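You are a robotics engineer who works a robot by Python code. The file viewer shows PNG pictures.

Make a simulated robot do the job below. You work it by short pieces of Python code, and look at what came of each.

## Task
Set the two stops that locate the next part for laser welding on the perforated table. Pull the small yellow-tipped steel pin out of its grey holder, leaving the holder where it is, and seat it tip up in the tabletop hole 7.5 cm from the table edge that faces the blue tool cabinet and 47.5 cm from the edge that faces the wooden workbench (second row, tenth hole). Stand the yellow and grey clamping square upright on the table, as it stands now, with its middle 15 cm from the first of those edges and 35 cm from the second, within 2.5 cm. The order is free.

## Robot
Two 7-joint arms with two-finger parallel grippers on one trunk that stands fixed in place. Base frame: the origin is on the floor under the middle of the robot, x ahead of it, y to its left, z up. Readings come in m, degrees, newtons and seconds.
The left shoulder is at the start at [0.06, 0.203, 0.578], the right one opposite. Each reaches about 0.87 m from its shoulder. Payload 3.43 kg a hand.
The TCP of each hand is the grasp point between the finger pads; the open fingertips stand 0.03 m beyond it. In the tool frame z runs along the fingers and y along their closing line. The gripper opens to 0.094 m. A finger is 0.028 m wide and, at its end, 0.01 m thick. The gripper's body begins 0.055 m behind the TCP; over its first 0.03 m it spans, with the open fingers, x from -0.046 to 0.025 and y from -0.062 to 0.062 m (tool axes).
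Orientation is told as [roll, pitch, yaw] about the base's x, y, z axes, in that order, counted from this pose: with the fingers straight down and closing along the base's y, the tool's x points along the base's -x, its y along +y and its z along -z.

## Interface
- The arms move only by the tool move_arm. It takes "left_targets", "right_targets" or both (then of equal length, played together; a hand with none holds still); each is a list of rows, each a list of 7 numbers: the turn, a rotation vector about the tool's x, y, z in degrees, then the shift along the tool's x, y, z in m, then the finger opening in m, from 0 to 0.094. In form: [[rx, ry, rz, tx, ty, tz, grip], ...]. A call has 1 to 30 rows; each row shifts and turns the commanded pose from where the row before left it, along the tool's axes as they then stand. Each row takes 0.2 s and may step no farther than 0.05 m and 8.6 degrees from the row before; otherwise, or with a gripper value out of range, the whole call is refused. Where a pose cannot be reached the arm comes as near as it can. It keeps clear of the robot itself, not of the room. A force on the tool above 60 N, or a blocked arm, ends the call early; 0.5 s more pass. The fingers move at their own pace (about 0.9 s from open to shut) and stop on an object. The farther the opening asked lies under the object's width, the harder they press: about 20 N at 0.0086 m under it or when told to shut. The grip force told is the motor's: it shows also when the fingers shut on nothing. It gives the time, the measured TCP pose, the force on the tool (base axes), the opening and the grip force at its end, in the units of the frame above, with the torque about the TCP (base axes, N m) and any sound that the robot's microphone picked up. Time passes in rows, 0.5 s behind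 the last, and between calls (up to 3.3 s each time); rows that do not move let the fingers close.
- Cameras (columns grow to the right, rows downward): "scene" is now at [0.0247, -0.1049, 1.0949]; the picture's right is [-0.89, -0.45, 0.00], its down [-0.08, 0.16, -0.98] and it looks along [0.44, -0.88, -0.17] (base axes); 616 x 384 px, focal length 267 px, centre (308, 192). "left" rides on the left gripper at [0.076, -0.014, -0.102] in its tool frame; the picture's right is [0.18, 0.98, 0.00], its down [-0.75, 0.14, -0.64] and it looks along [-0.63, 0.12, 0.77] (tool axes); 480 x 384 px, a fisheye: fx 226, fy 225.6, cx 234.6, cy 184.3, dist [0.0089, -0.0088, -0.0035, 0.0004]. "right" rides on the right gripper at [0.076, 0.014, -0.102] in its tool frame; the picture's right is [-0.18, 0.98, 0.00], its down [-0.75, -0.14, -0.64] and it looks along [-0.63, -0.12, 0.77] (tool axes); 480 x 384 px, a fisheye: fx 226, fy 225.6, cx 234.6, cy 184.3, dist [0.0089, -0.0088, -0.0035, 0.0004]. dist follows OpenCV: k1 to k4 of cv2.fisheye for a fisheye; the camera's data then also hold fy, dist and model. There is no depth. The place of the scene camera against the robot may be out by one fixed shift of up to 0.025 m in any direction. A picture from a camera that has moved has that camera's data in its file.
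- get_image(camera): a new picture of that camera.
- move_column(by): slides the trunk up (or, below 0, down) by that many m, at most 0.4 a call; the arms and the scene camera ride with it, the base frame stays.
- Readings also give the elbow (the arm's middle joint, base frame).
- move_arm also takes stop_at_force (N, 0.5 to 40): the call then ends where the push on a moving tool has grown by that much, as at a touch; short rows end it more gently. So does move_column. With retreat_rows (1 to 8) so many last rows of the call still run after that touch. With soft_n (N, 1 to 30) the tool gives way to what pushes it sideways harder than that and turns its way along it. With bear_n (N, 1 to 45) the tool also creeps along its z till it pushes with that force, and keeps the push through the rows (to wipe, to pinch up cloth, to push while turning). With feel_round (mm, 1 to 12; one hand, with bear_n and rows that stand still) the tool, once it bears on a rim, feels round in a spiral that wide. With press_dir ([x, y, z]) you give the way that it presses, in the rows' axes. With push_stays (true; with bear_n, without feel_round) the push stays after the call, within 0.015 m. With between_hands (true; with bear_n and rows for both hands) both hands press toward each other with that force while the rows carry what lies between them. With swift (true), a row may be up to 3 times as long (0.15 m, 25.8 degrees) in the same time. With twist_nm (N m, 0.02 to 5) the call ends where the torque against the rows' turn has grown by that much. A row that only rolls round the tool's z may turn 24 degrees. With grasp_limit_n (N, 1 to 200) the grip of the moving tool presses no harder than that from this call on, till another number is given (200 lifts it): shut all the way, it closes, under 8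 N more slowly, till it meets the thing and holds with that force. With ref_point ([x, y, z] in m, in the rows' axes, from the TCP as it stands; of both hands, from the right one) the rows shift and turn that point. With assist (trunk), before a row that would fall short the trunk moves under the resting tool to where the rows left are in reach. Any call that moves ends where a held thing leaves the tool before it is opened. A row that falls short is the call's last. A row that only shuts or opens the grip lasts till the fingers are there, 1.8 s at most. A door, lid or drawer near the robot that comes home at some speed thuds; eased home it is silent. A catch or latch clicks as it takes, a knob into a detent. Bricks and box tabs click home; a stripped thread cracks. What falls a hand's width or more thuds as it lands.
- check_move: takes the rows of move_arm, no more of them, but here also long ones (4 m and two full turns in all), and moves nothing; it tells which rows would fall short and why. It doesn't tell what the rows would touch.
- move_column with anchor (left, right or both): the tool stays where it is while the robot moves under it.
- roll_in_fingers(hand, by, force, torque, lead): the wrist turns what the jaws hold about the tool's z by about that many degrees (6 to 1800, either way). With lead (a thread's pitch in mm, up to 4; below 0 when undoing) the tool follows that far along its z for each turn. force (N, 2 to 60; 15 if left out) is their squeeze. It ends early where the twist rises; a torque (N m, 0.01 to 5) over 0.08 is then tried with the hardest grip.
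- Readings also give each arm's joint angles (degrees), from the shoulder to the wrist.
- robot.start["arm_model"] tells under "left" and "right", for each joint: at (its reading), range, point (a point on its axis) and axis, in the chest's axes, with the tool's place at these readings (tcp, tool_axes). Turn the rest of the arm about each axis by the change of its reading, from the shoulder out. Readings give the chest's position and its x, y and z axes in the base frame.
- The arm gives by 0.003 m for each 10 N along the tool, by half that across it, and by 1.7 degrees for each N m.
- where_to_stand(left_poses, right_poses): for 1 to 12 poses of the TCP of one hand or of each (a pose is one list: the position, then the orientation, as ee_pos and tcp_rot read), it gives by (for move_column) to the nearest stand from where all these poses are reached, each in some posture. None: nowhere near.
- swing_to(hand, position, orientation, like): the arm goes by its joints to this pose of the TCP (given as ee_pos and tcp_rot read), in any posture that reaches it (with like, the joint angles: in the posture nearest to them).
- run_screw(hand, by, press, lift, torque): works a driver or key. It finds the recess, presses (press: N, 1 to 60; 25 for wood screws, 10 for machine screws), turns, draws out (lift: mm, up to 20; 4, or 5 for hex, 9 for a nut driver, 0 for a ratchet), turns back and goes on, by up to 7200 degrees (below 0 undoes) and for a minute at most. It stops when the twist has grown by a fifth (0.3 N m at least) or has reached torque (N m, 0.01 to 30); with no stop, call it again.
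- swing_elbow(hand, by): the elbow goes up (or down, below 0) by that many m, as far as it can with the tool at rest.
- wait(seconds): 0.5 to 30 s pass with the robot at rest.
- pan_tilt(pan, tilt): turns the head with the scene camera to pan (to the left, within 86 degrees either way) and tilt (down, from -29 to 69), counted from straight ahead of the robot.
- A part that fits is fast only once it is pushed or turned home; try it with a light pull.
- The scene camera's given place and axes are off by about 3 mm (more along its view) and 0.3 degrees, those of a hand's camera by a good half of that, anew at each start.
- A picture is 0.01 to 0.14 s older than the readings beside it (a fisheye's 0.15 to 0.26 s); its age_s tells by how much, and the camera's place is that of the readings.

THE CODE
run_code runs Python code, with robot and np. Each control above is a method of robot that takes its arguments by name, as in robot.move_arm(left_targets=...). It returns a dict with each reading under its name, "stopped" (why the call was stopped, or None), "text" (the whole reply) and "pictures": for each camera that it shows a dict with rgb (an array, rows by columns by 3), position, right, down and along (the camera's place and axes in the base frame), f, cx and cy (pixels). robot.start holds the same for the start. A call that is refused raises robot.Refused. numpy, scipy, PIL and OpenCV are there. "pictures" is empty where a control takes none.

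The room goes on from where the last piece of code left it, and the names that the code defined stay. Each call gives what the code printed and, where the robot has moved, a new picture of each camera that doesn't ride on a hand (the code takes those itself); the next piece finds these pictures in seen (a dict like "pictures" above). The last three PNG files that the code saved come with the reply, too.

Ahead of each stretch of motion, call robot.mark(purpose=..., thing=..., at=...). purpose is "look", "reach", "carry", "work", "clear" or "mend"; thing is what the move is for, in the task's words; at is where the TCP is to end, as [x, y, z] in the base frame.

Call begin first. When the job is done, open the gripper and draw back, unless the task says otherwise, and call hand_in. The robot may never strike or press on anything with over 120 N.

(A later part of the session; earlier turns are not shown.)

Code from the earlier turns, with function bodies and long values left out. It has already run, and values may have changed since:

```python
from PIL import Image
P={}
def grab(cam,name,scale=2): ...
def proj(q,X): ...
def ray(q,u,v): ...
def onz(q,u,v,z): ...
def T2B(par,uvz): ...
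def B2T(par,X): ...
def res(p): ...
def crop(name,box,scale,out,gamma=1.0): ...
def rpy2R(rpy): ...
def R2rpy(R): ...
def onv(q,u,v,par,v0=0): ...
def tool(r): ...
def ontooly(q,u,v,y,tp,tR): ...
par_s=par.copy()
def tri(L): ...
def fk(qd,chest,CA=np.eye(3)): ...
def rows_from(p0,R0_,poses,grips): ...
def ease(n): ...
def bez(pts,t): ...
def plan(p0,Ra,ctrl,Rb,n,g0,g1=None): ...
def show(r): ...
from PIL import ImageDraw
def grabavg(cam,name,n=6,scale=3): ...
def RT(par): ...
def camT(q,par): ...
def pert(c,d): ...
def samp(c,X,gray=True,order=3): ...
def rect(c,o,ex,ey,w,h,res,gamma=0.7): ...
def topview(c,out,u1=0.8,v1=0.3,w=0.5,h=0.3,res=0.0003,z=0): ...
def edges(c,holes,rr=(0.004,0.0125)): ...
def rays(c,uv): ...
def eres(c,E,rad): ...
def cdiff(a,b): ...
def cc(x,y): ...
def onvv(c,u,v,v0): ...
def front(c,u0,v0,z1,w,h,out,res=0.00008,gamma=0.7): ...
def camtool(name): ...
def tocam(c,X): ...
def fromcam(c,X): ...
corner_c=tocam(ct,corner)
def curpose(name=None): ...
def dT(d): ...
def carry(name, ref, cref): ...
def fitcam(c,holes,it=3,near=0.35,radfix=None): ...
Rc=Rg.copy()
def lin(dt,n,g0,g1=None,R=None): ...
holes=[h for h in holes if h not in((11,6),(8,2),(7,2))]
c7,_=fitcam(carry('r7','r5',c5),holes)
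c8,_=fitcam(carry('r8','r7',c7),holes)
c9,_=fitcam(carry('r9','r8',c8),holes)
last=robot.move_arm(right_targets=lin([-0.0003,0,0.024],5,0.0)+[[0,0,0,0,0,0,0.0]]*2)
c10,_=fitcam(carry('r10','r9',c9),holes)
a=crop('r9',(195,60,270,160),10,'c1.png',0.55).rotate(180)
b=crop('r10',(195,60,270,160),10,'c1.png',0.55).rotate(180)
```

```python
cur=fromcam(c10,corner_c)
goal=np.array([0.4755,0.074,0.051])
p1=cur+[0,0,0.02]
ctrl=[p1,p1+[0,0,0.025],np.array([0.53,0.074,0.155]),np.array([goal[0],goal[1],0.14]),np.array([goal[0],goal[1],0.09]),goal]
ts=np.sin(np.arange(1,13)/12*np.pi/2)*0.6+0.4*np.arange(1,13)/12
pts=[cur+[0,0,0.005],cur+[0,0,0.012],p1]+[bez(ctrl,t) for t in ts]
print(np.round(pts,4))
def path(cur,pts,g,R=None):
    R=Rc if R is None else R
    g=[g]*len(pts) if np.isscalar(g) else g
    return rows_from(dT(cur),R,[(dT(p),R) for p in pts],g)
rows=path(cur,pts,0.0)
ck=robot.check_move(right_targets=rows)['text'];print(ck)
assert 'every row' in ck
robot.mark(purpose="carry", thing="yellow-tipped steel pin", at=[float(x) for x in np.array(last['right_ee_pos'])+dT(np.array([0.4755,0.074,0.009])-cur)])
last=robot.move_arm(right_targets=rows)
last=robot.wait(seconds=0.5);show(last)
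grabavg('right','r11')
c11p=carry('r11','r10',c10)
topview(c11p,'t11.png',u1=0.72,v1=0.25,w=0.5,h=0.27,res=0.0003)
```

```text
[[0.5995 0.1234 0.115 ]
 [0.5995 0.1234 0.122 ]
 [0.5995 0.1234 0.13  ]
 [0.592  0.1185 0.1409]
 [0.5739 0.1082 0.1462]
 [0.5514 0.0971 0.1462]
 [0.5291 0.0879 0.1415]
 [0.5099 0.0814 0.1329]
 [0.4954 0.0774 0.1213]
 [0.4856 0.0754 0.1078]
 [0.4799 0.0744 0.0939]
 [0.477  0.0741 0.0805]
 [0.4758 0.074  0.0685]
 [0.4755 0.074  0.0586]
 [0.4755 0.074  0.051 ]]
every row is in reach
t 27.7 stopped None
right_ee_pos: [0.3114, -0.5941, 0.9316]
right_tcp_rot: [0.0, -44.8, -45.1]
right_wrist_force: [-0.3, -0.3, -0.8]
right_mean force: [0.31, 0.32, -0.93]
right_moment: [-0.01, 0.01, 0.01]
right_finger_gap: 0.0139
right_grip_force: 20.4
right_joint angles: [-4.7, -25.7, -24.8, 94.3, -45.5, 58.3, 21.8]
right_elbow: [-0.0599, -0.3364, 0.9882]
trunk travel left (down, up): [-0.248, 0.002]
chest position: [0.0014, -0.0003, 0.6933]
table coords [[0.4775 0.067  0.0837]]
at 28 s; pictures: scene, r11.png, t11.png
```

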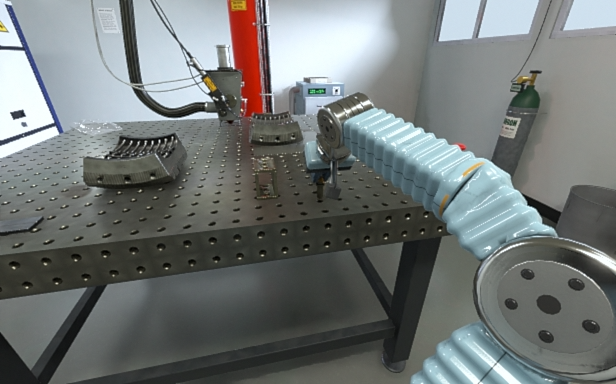

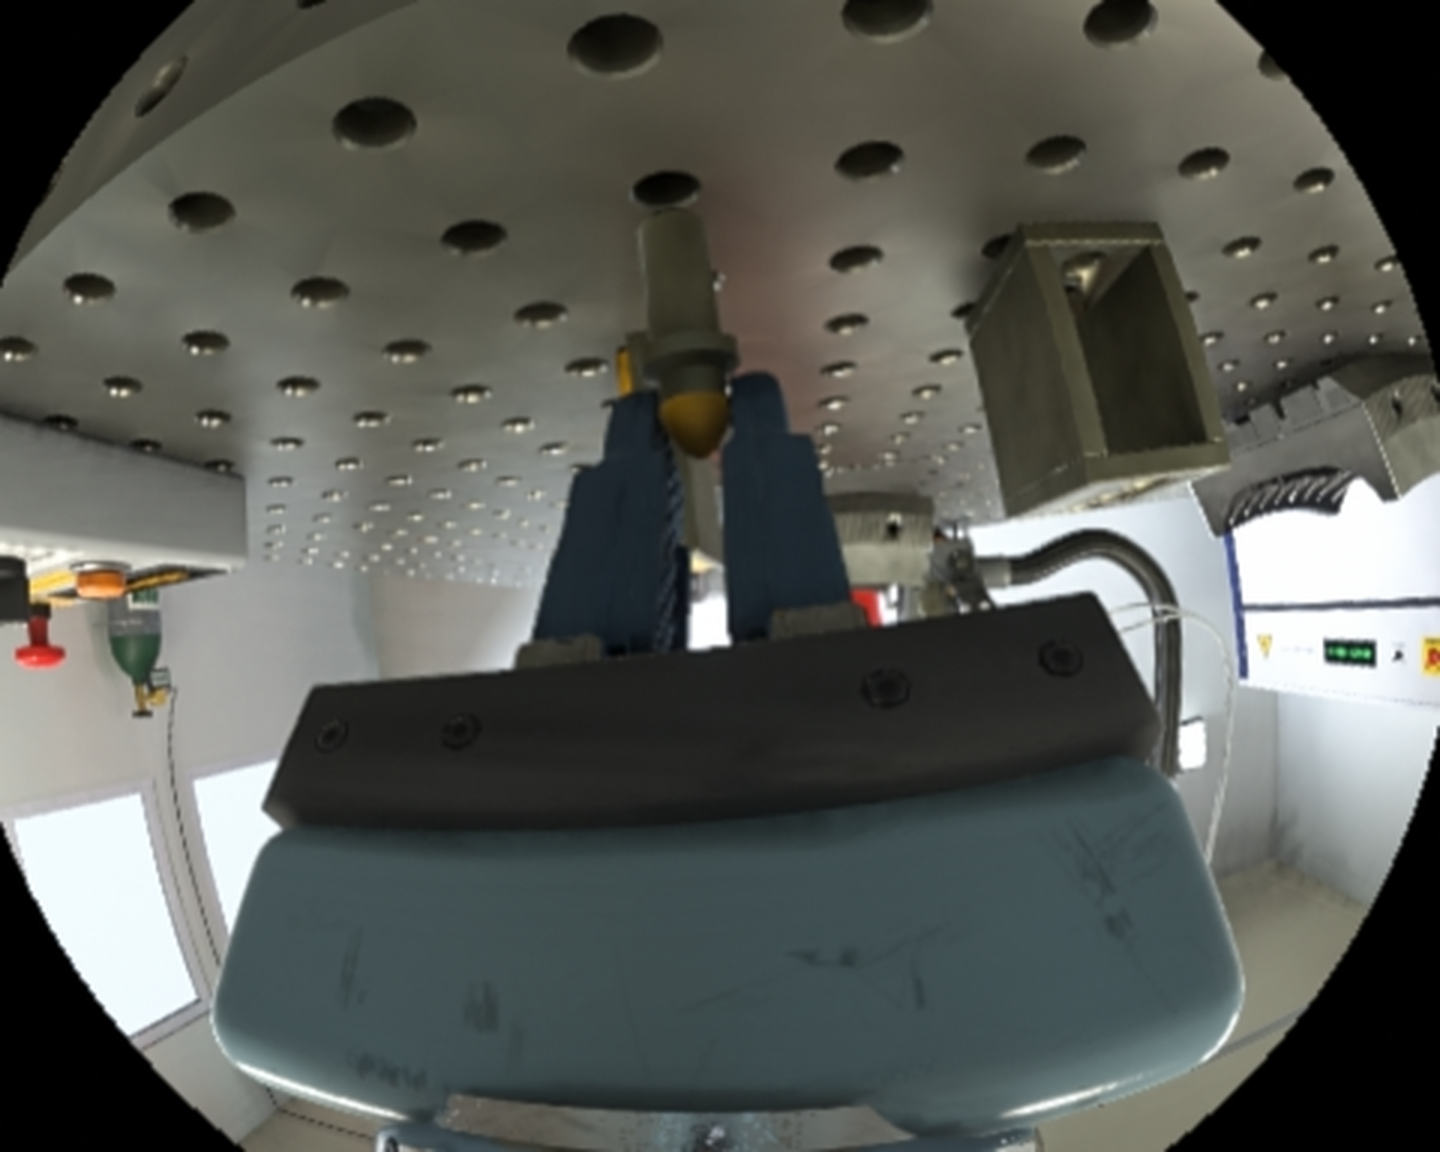

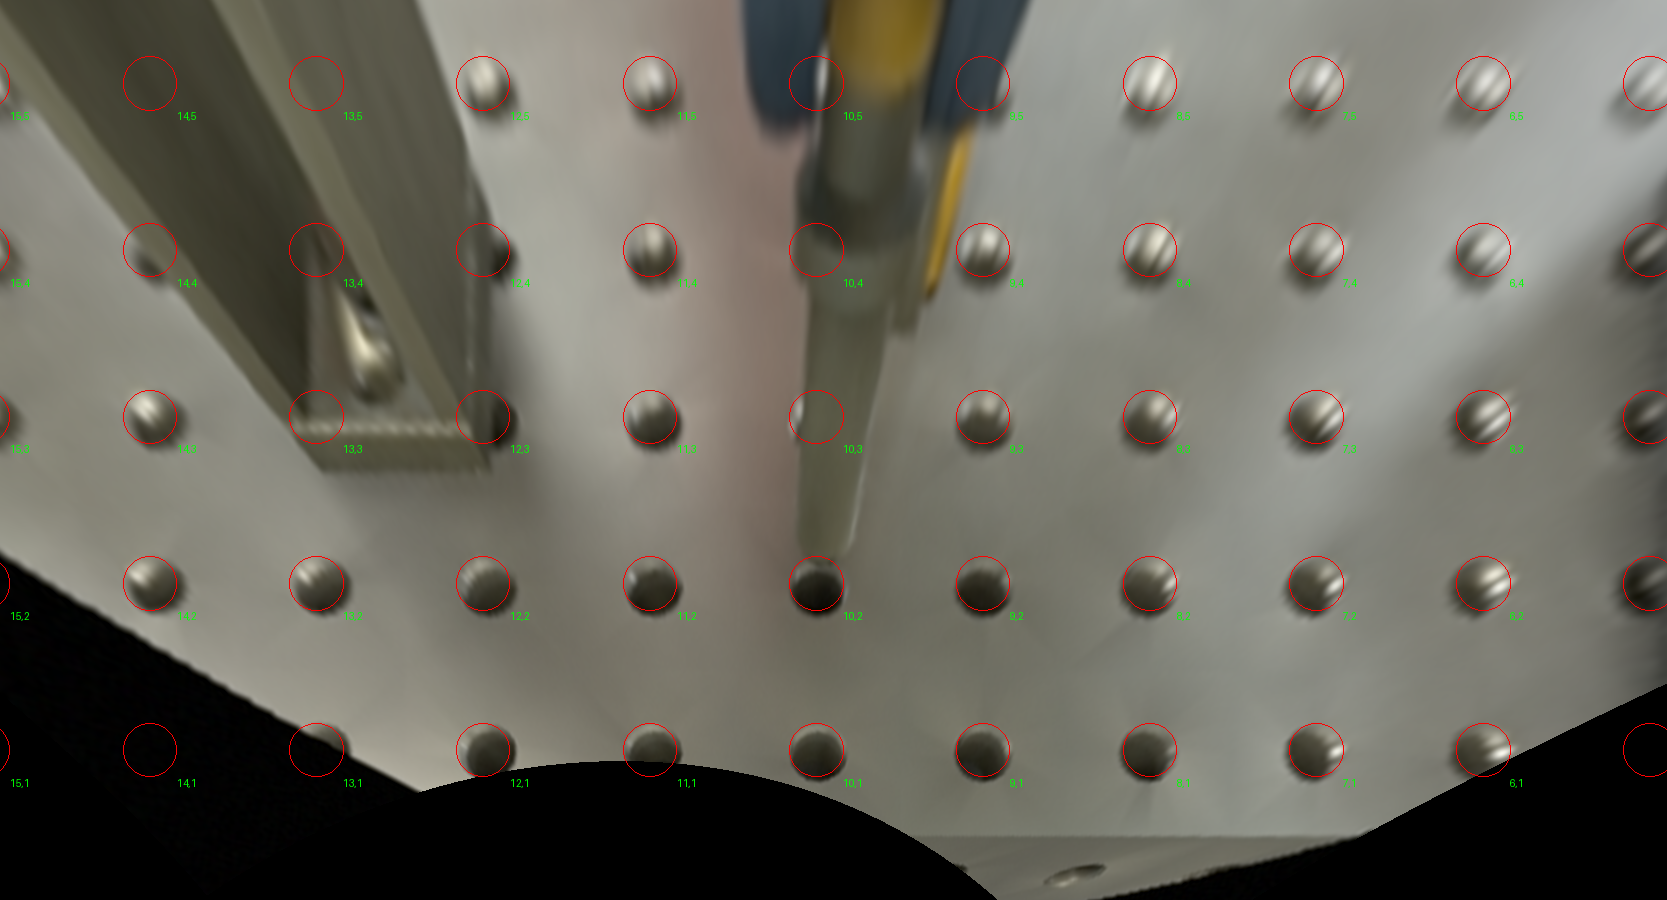

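```python
holes2=[(7,1),(8,1),(9,1),(10,1),(6,2),(7,2),(8,2),(9,2),(11,2),(12,2),(13,2),(14,2),(7,3),(8,3),(9,3),(11,3),(14,3),(11,4),(8,4),(7,4)]
c11,_=fitcam(c11p,holes2+[(10,2)]);cdiff(c11,c11p);cdiff(c11,c10)
print('corner',fromcam(c11,corner_c).round(4))
pin_top_c=tocam(c10,[0.5989,0.1245,0.115]);pin_mid_c=tocam(c10,[0.5992,0.1245,0.079])
print('pin',fromcam(c11,pin_top_c).round(4),fromcam(c11,pin_mid_c).round(4))
front(c11,0.475,0.075,0.075,0.07,0.085,'f11.png',gamma=0.55)
ims=[crop(n,(195,50,270,160),8,'c1.png',0.55).rotate(180) for n in('r9','r10','r11')]
Image.fromarray(np.hstack(ims)).save('c1.png')
# hole numbering in the scene pictures (same head pose)
grabavg('scene','s5',scale=0)
out=[]
for n in('s4','s5'):
    I=crop(n,(230,130,530,250),6,'c2.png',0.7);D=ImageDraw.Draw(I)
    for i in range(14):
        for X in([0.025+0.05*i,0,-0.025],):
            u,v=proj(P['s4'],T2B(par_s,X))[0];D.text(((u-230)*6,(v-130)*6+20),str(i+1),fill=(0,255,0))
    u,v=proj(P['s4'],T2B(par_s,[0.475,0.075,0]))[0];u=(u-230)*6;v=(v-130)*6;D.ellipse([u-25,v-12,u+25,v+12],outline=(255,0,0))
    out.append(I)
Image.fromarray(np.vstack(out)).save('c2.png')
```

```text
543 rad 0.00833 rms 0.599
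dpos mm [ 0.47 -0.02  1.05] drot deg [ 0.055  0.016 -0.081]
dpos mm [-123.77  -49.71  -58.35] drot deg [0.02  0.049 0.035]
corner [0.4756 0.0737 0.0517]
pin [0.475  0.0748 0.0567] [0.4753 0.0748 0.0207]
at 28 s; pictures: f11.png, c1.png, c2.png
```

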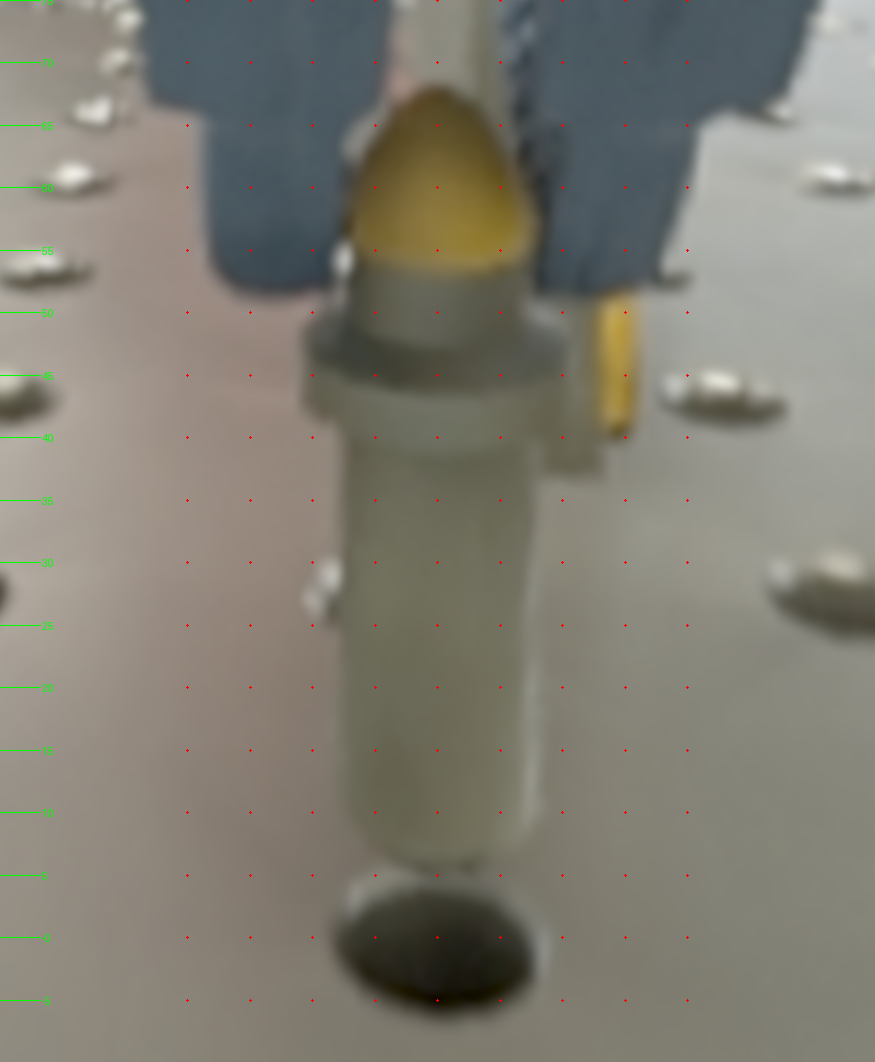

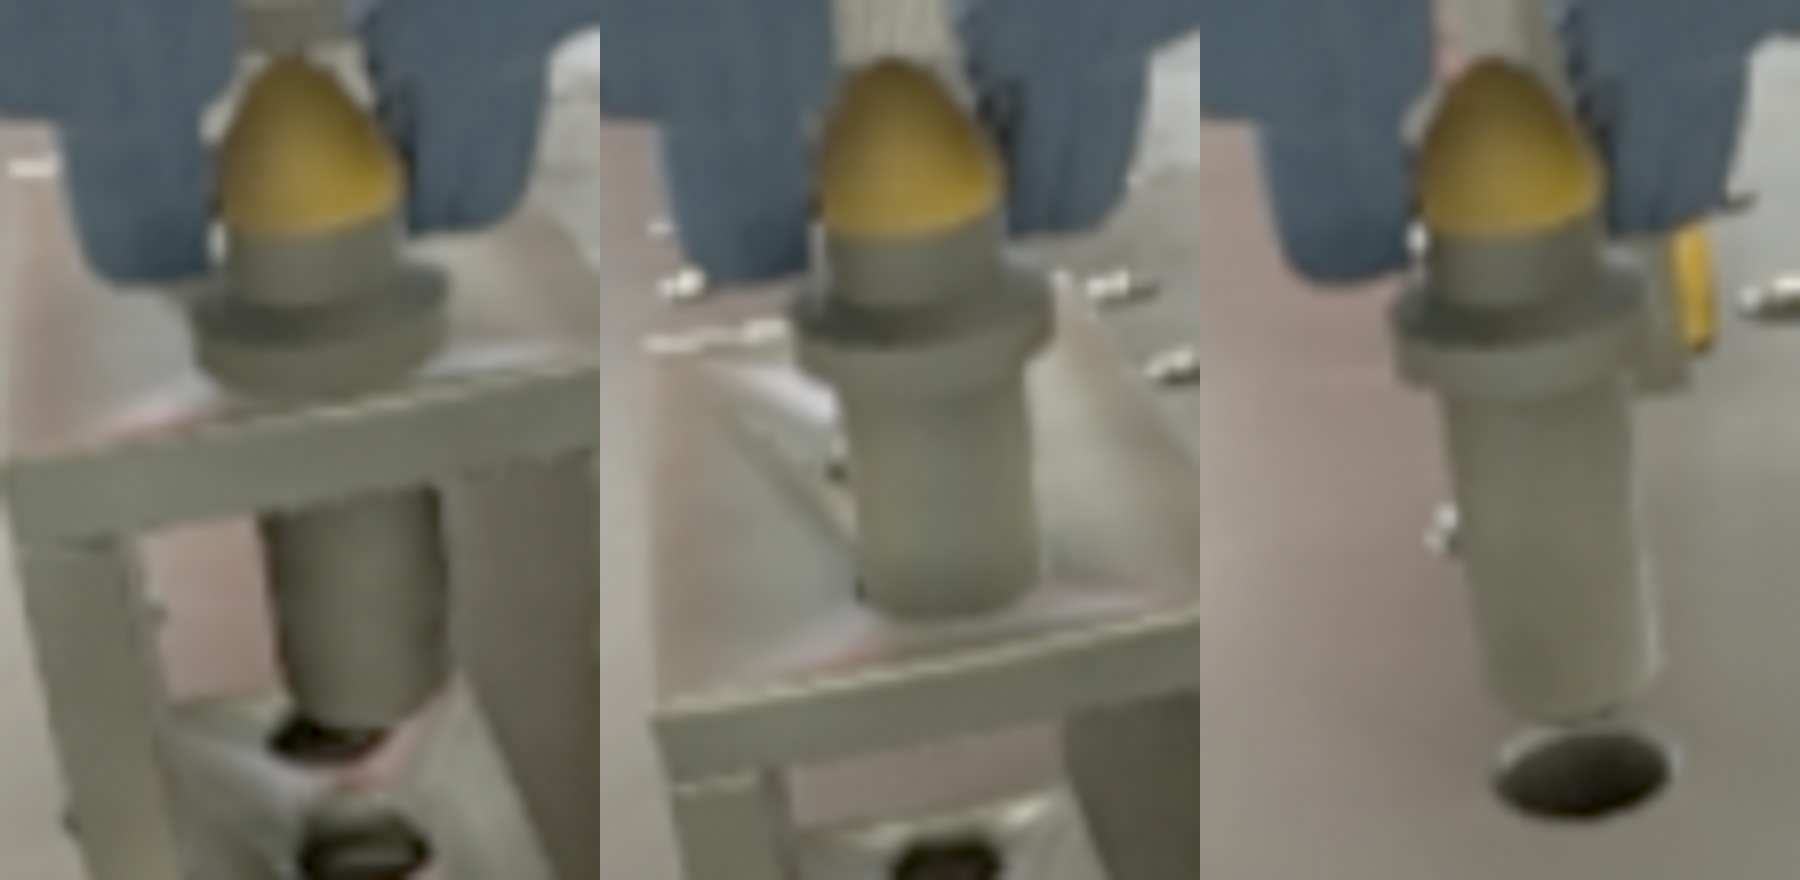

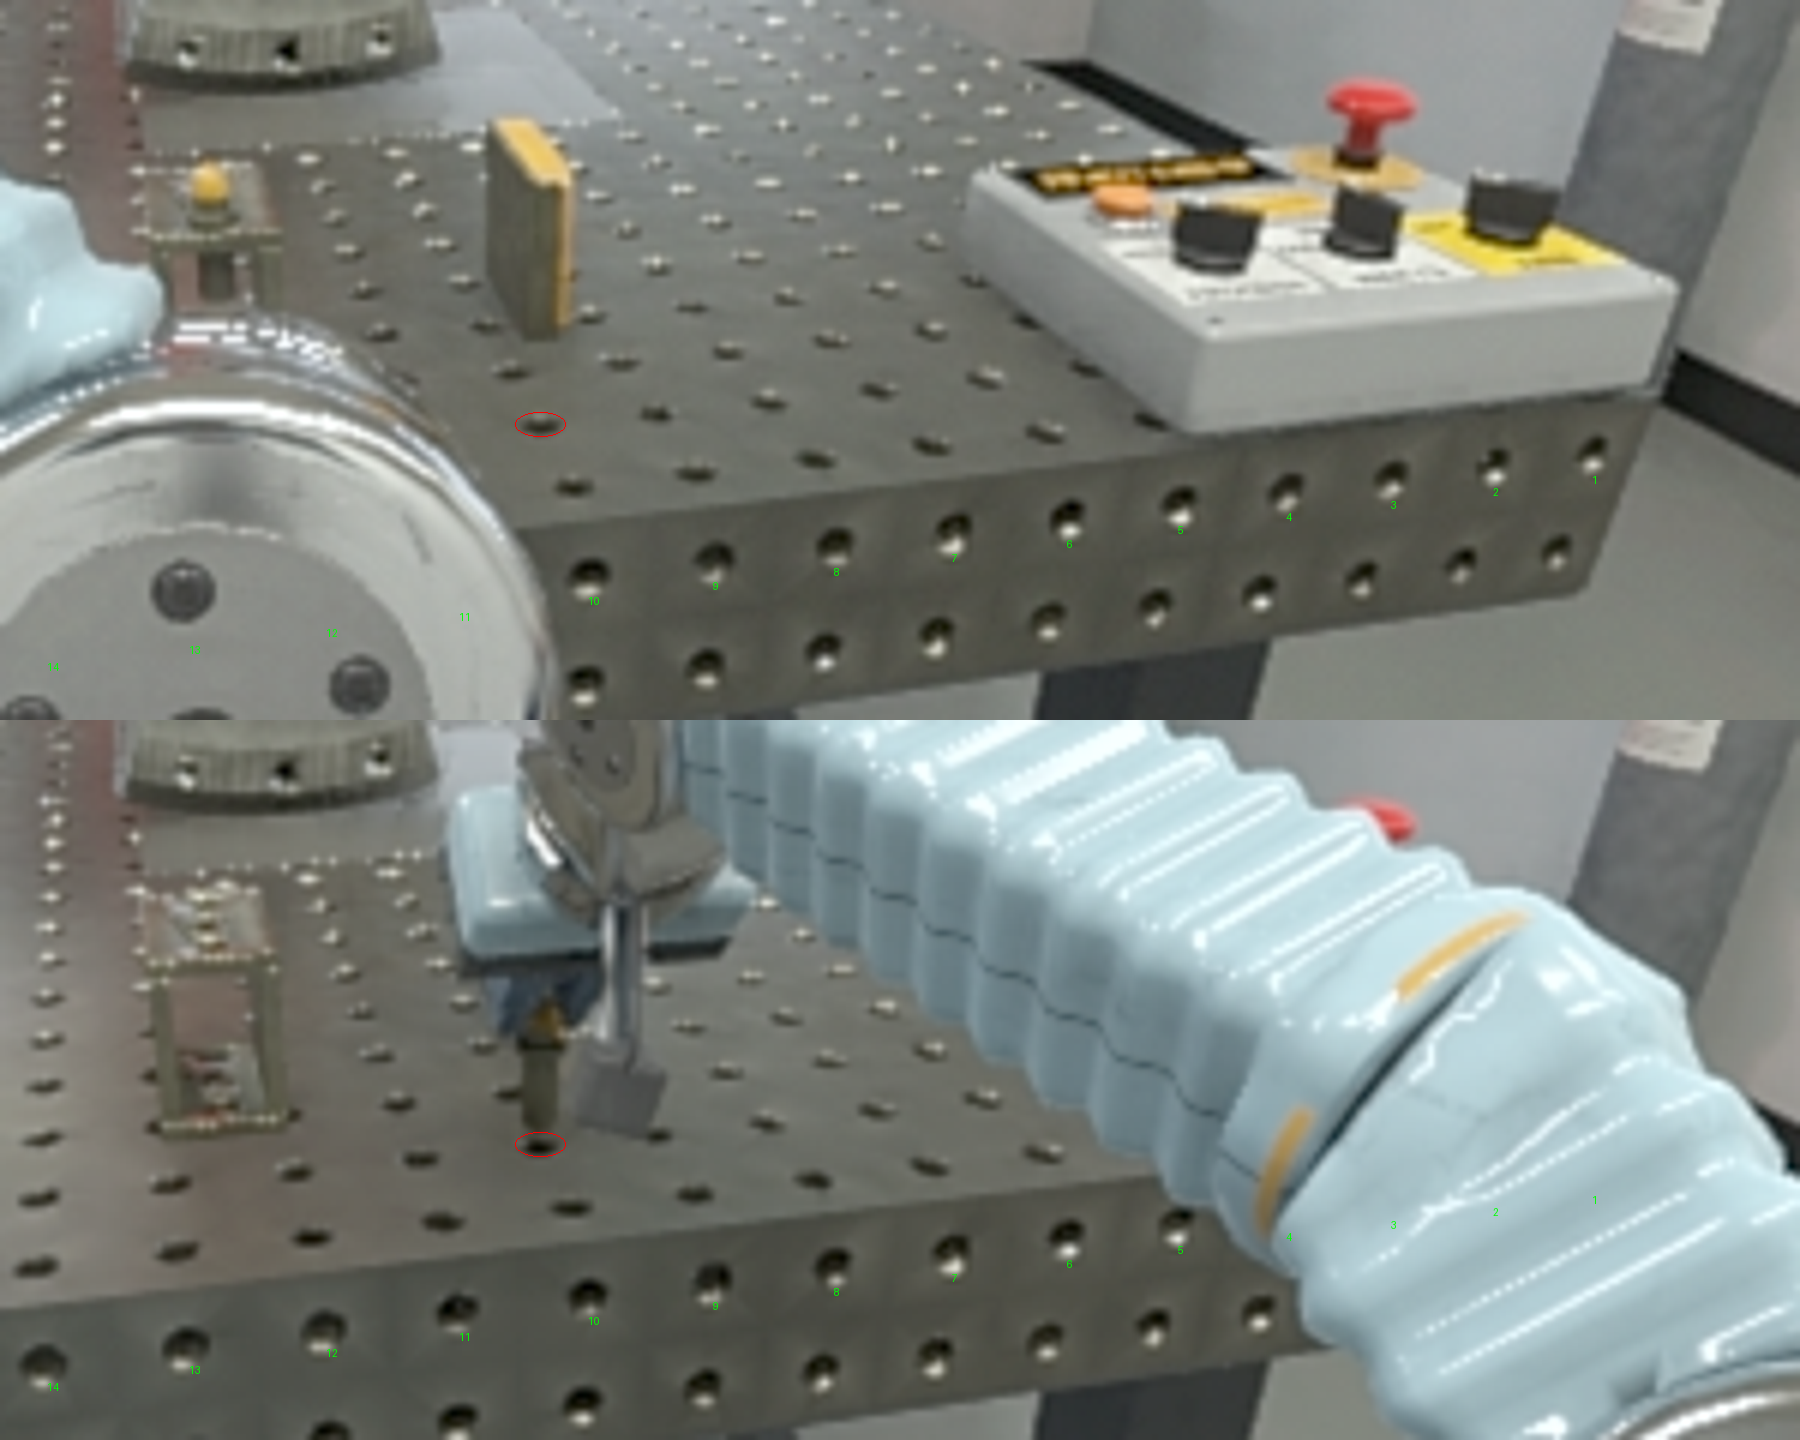

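```python
cur=fromcam(c11,corner_c)
pts=[cur+[0,0.0002,-0.046*k/10] for k in range(1,11)]
robot.mark(purpose="work", thing="yellow-tipped steel pin", at=[float(x) for x in np.array(last['right_ee_pos'])+[0,0,-0.044]])
last=robot.move_arm(right_targets=path(cur,pts,0.0),stop_at_force=5);show(last)
grabavg('right','r12',scale=0)
c12p=carry('r12','r11',c11)
holes3=[(7,1),(8,1),(9,1),(10,1),(11,1),(12,1),(13,1),(7,2),(8,2),(9,2),(11,2),(12,2),(13,2),(9,3),(11,3)]
print('corner',fromcam(c12p,corner_c).round(4))
front(c12p,0.475,0.075,0.055,0.07,0.075,'f12.png',gamma=0.55)
```

```text
t 29.1 stopped stopped in row 4 (right hand): the force on the tool changed by as much as was asked; the commanded pose now lies on the row's line, as far along as the tool got
right_ee_pos: [0.3132, -0.5913, 0.921]
right_tcp_rot: [-0.1, -44.7, -45.1]
right_wrist_force: [0.1, -0.8, -0.7]
right_moment: [0.01, 0.02, 0.0]
right_finger_gap: 0.0139
right_grip_force: 20.1
right_joint angles: [-4.1, -26.0, -25.2, 96.5, -45.9, 56.5, 22.5]
right_elbow: [-0.0595, -0.3375, 0.9883]
right joints allow a turn about the tool's z of: [220.0, -210.0]
trunk travel left (down, up): [-0.249, 0.001]
chest position: [0.0013, -0.0002, 0.6932]
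stopped in row 4 (right hand): the force on the tool changed by as much as was asked; the commanded pose now lies on the row's line, as far along as the tool got
table coords [[0.4808 0.0663 0.0731]]
corner [0.4772 0.0745 0.0417]
at 29 s; pictures: scene, f12.png
```

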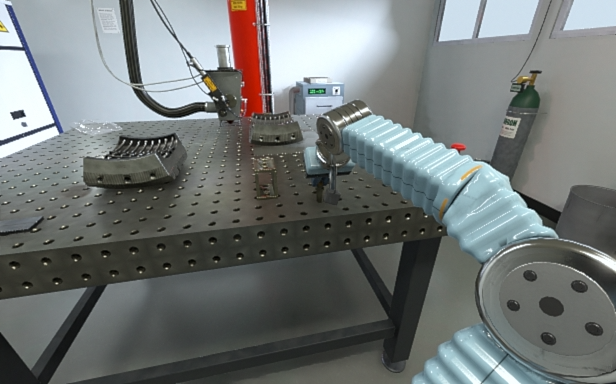

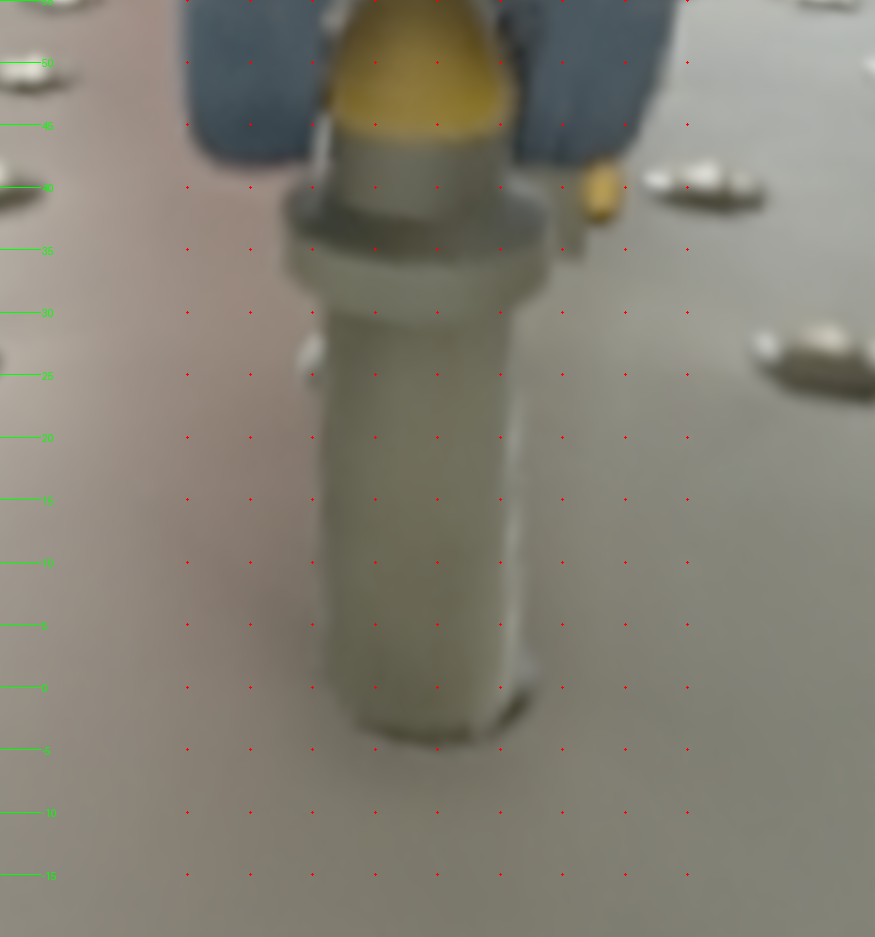

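```python
c12,_=fitcam(c12p,holes3);cdiff(c12,c12p);cdiff(c12,c11)
c11b,_=fitcam(c11,holes3);cdiff(c11b,c11)
print('corner',fromcam(c12,corner_c).round(4))
pin_bot_c=tocam(c11,[0.4748,0.0748,0.008])
print('pin',fromcam(c12,pin_top_c).round(4),fromcam(c12,pin_bot_c).round(4))
front(c12,0.475,0.075,0.055,0.07,0.075,'f12.png',gamma=0.55)
topview(c12,'t12.png',u1=0.545,v1=0.14,w=0.14,h=0.135,res=0.00012)
topview(c11,'t11.png',u1=0.545,v1=0.14,w=0.14,h=0.135,res=0.00012)
```

```text
344 rad 0.00842 rms 0.652
dpos mm [-0.36 -0.34 -0.74] drot deg [-0.165  0.005  0.191]
dpos mm [  0.85   0.3  -10.94] drot deg [-0.074  0.053  0.015]
317 rad 0.00841 rms 0.553
dpos mm [ 0.12 -0.02 -0.04] drot deg [0.003 0.016 0.028]
corner [0.4764 0.0739 0.0406]
pin [0.4758 0.075  0.0456] [ 0.4755  0.075  -0.0031]
at 29 s; pictures: f12.png, t12.png, t11.png
```

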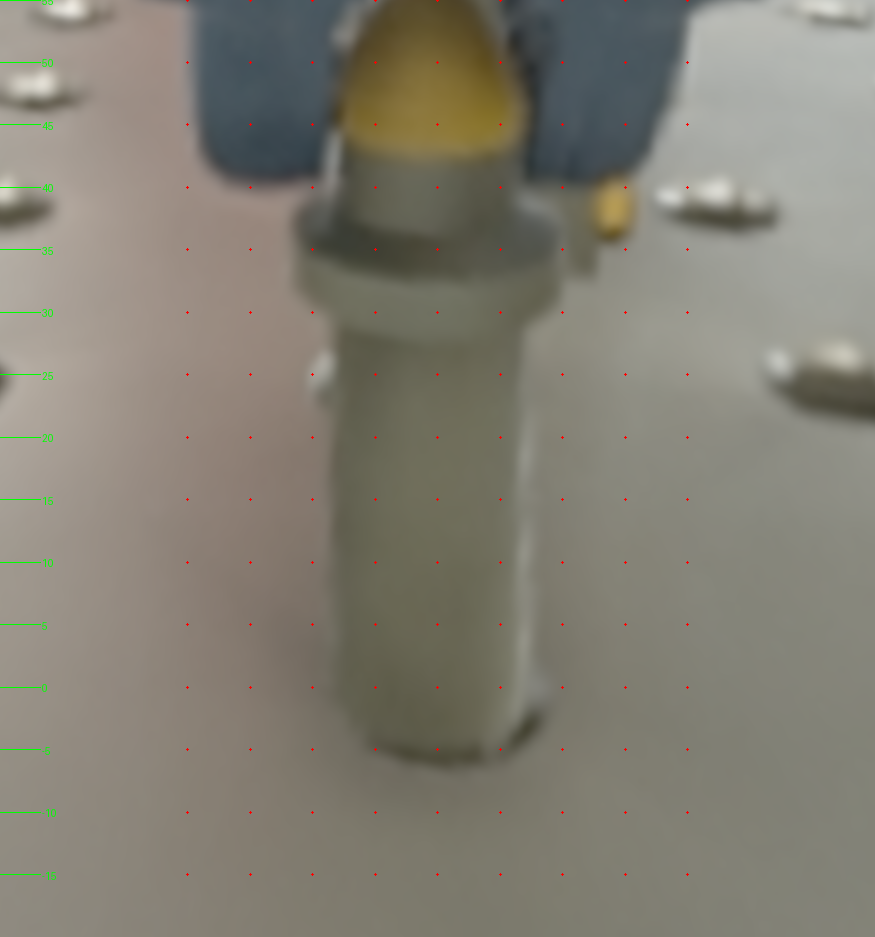

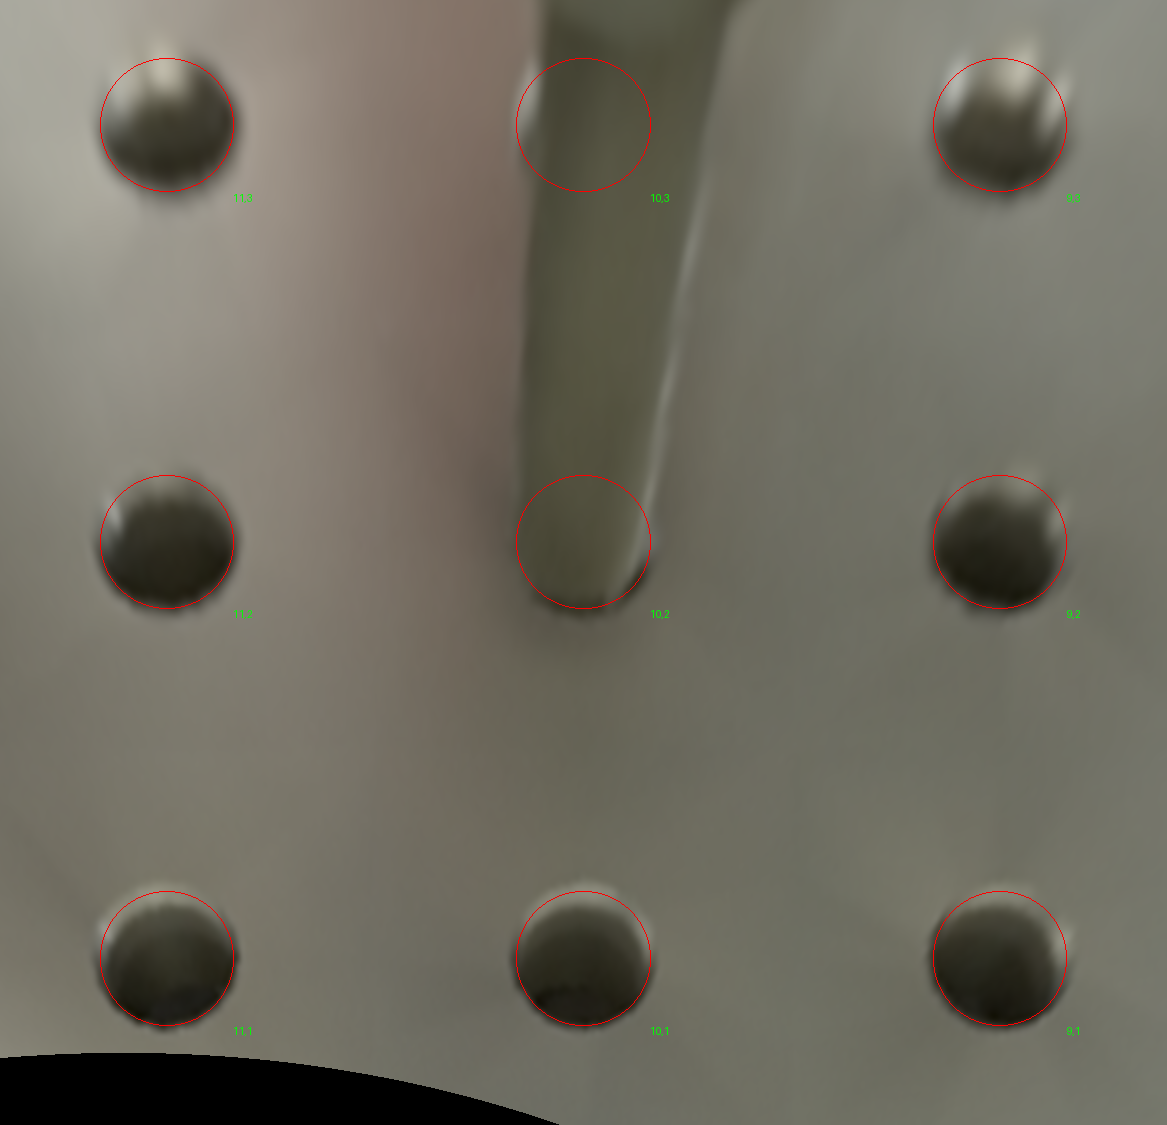

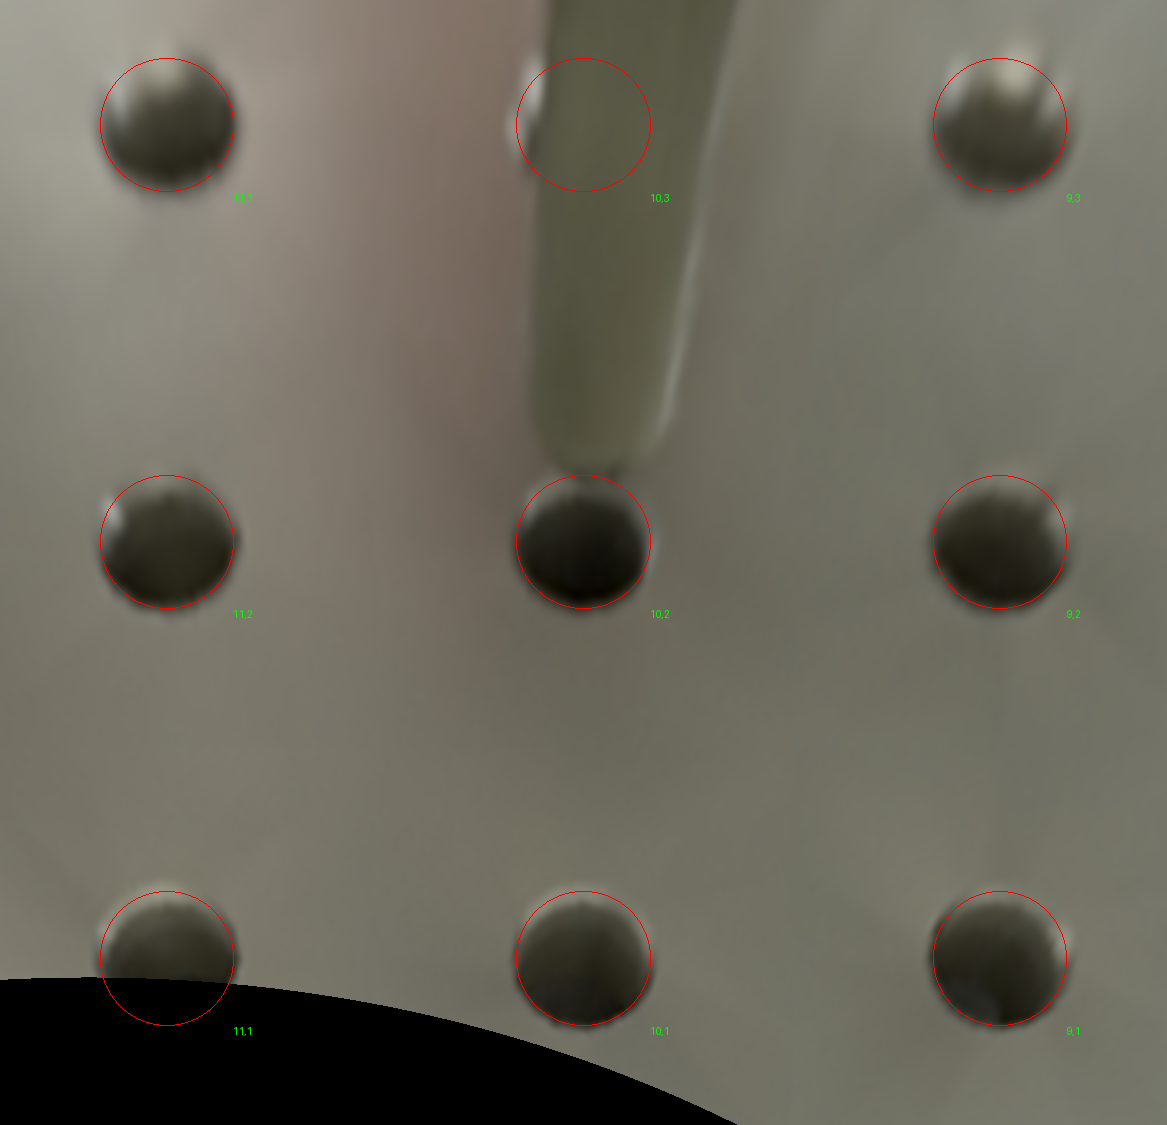

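```python
cur=fromcam(c12,corner_c)
pts=[cur+[-0.0007,0,0]]+[cur+[-0.0007,0,-0.035*k/10] for k in range(1,11)]
last=robot.move_arm(right_targets=path(cur,pts,0.0),stop_at_force=10);show(last)
grabavg('right','r13',scale=0)
c13p=carry('r13','r12',c12)
c13,_=fitcam(c13p,holes3);cdiff(c13,c13p)
print('corner',fromcam(c13,corner_c).round(4))
print('pin',fromcam(c13,pin_top_c).round(4),fromcam(c13,pin_bot_c).round(4))
front(c13,0.475,0.075,0.06,0.07,0.075,'f13.png',gamma=0.55)
```

```text
t 30.4 stopped stopped in row 4 (right hand): the force on the tool changed by as much as was asked; the commanded pose now lies on the row's line, as far along as the tool got
right_ee_pos: [0.3108, -0.5931, 0.9209]
right_tcp_rot: [-0.1, -45.2, -45.0]
right_wrist_force: [0.7, -0.1, 0.5]
right_moment: [0.0, 0.0, -0.05]
right_finger_gap: 0.0139
right_grip_force: 19.8
right_joint angles: [-3.8, -26.4, -25.2, 96.9, -46.0, 55.9, 22.4]
right_elbow: [-0.0589, -0.336, 0.9894]
right joints allow a turn about the tool's z of: [220.0, -210.0]
trunk travel left (down, up): [-0.249, 0.001]
chest position: [0.0013, -0.0002, 0.6932]
stopped in row 4 (right hand): the force on the tool changed by as much as was asked; the commanded pose now lies on the row's line, as far along as the tool got
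table coords [[0.4778 0.0659 0.073 ]]
344 rad 0.00834 rms 0.65
dpos mm [ 1.32 -0.27  0.85] drot deg [ 0.082  0.01  -0.084]
corner [0.4745 0.0738 0.0407]
pin [0.4739 0.0749 0.0457] [ 0.4737  0.0752 -0.003 ]
at 30 s; pictures: scene, f13.png
```

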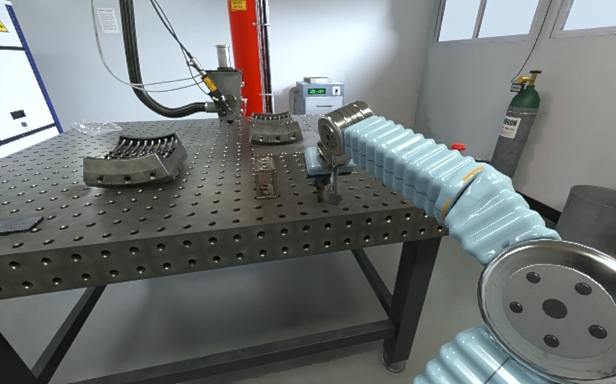

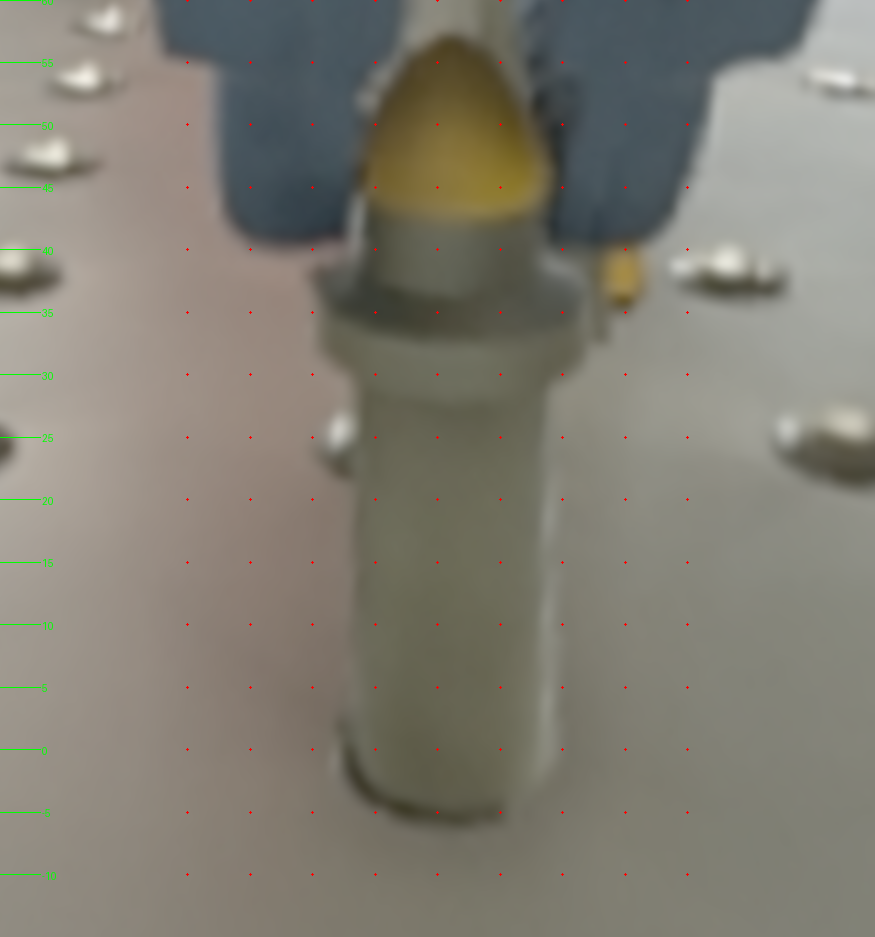

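```python
def withimg(c,name):
    c=dict(c);c['rgbf']=P[name]['rgbf'];c['rgb']=P[name]['rgb'];return c
def tv(c,lo=25,hi=125):
    res=0.00005;w=0.03;h=0.036
    I=np.array(rect(c,[0.475+w/2,0.075+0.022,0],[-1,0,0],[0,-1,0],w,h,res,1.0)).astype(float)
    I=Image.fromarray(((I-lo)/(hi-lo)*255).clip(0,255).astype(np.uint8));D=ImageDraw.Draw(I)
    for a in np.arange(0,360,10):
        x=w/2/res+np.cos(np.radians(a))*0.008/res;y=0.022/res+np.sin(np.radians(a))*0.008/res;D.ellipse([x-1,y-1,x+1,y+1],fill=(255,0,0))
    return I
row1=np.hstack([tv(c11,10,110),tv(c12,10,110),tv(c13,10,110)])
row2=np.hstack([tv(withimg(c12,'r9'),10,110),tv(withimg(c12,'r11'),30,100),tv(withimg(c13,'r11'),30,100)])
Image.fromarray(np.vstack([row1,row2])).save('c1.png')
```

```text
at 30 s; pictures: c1.png
```

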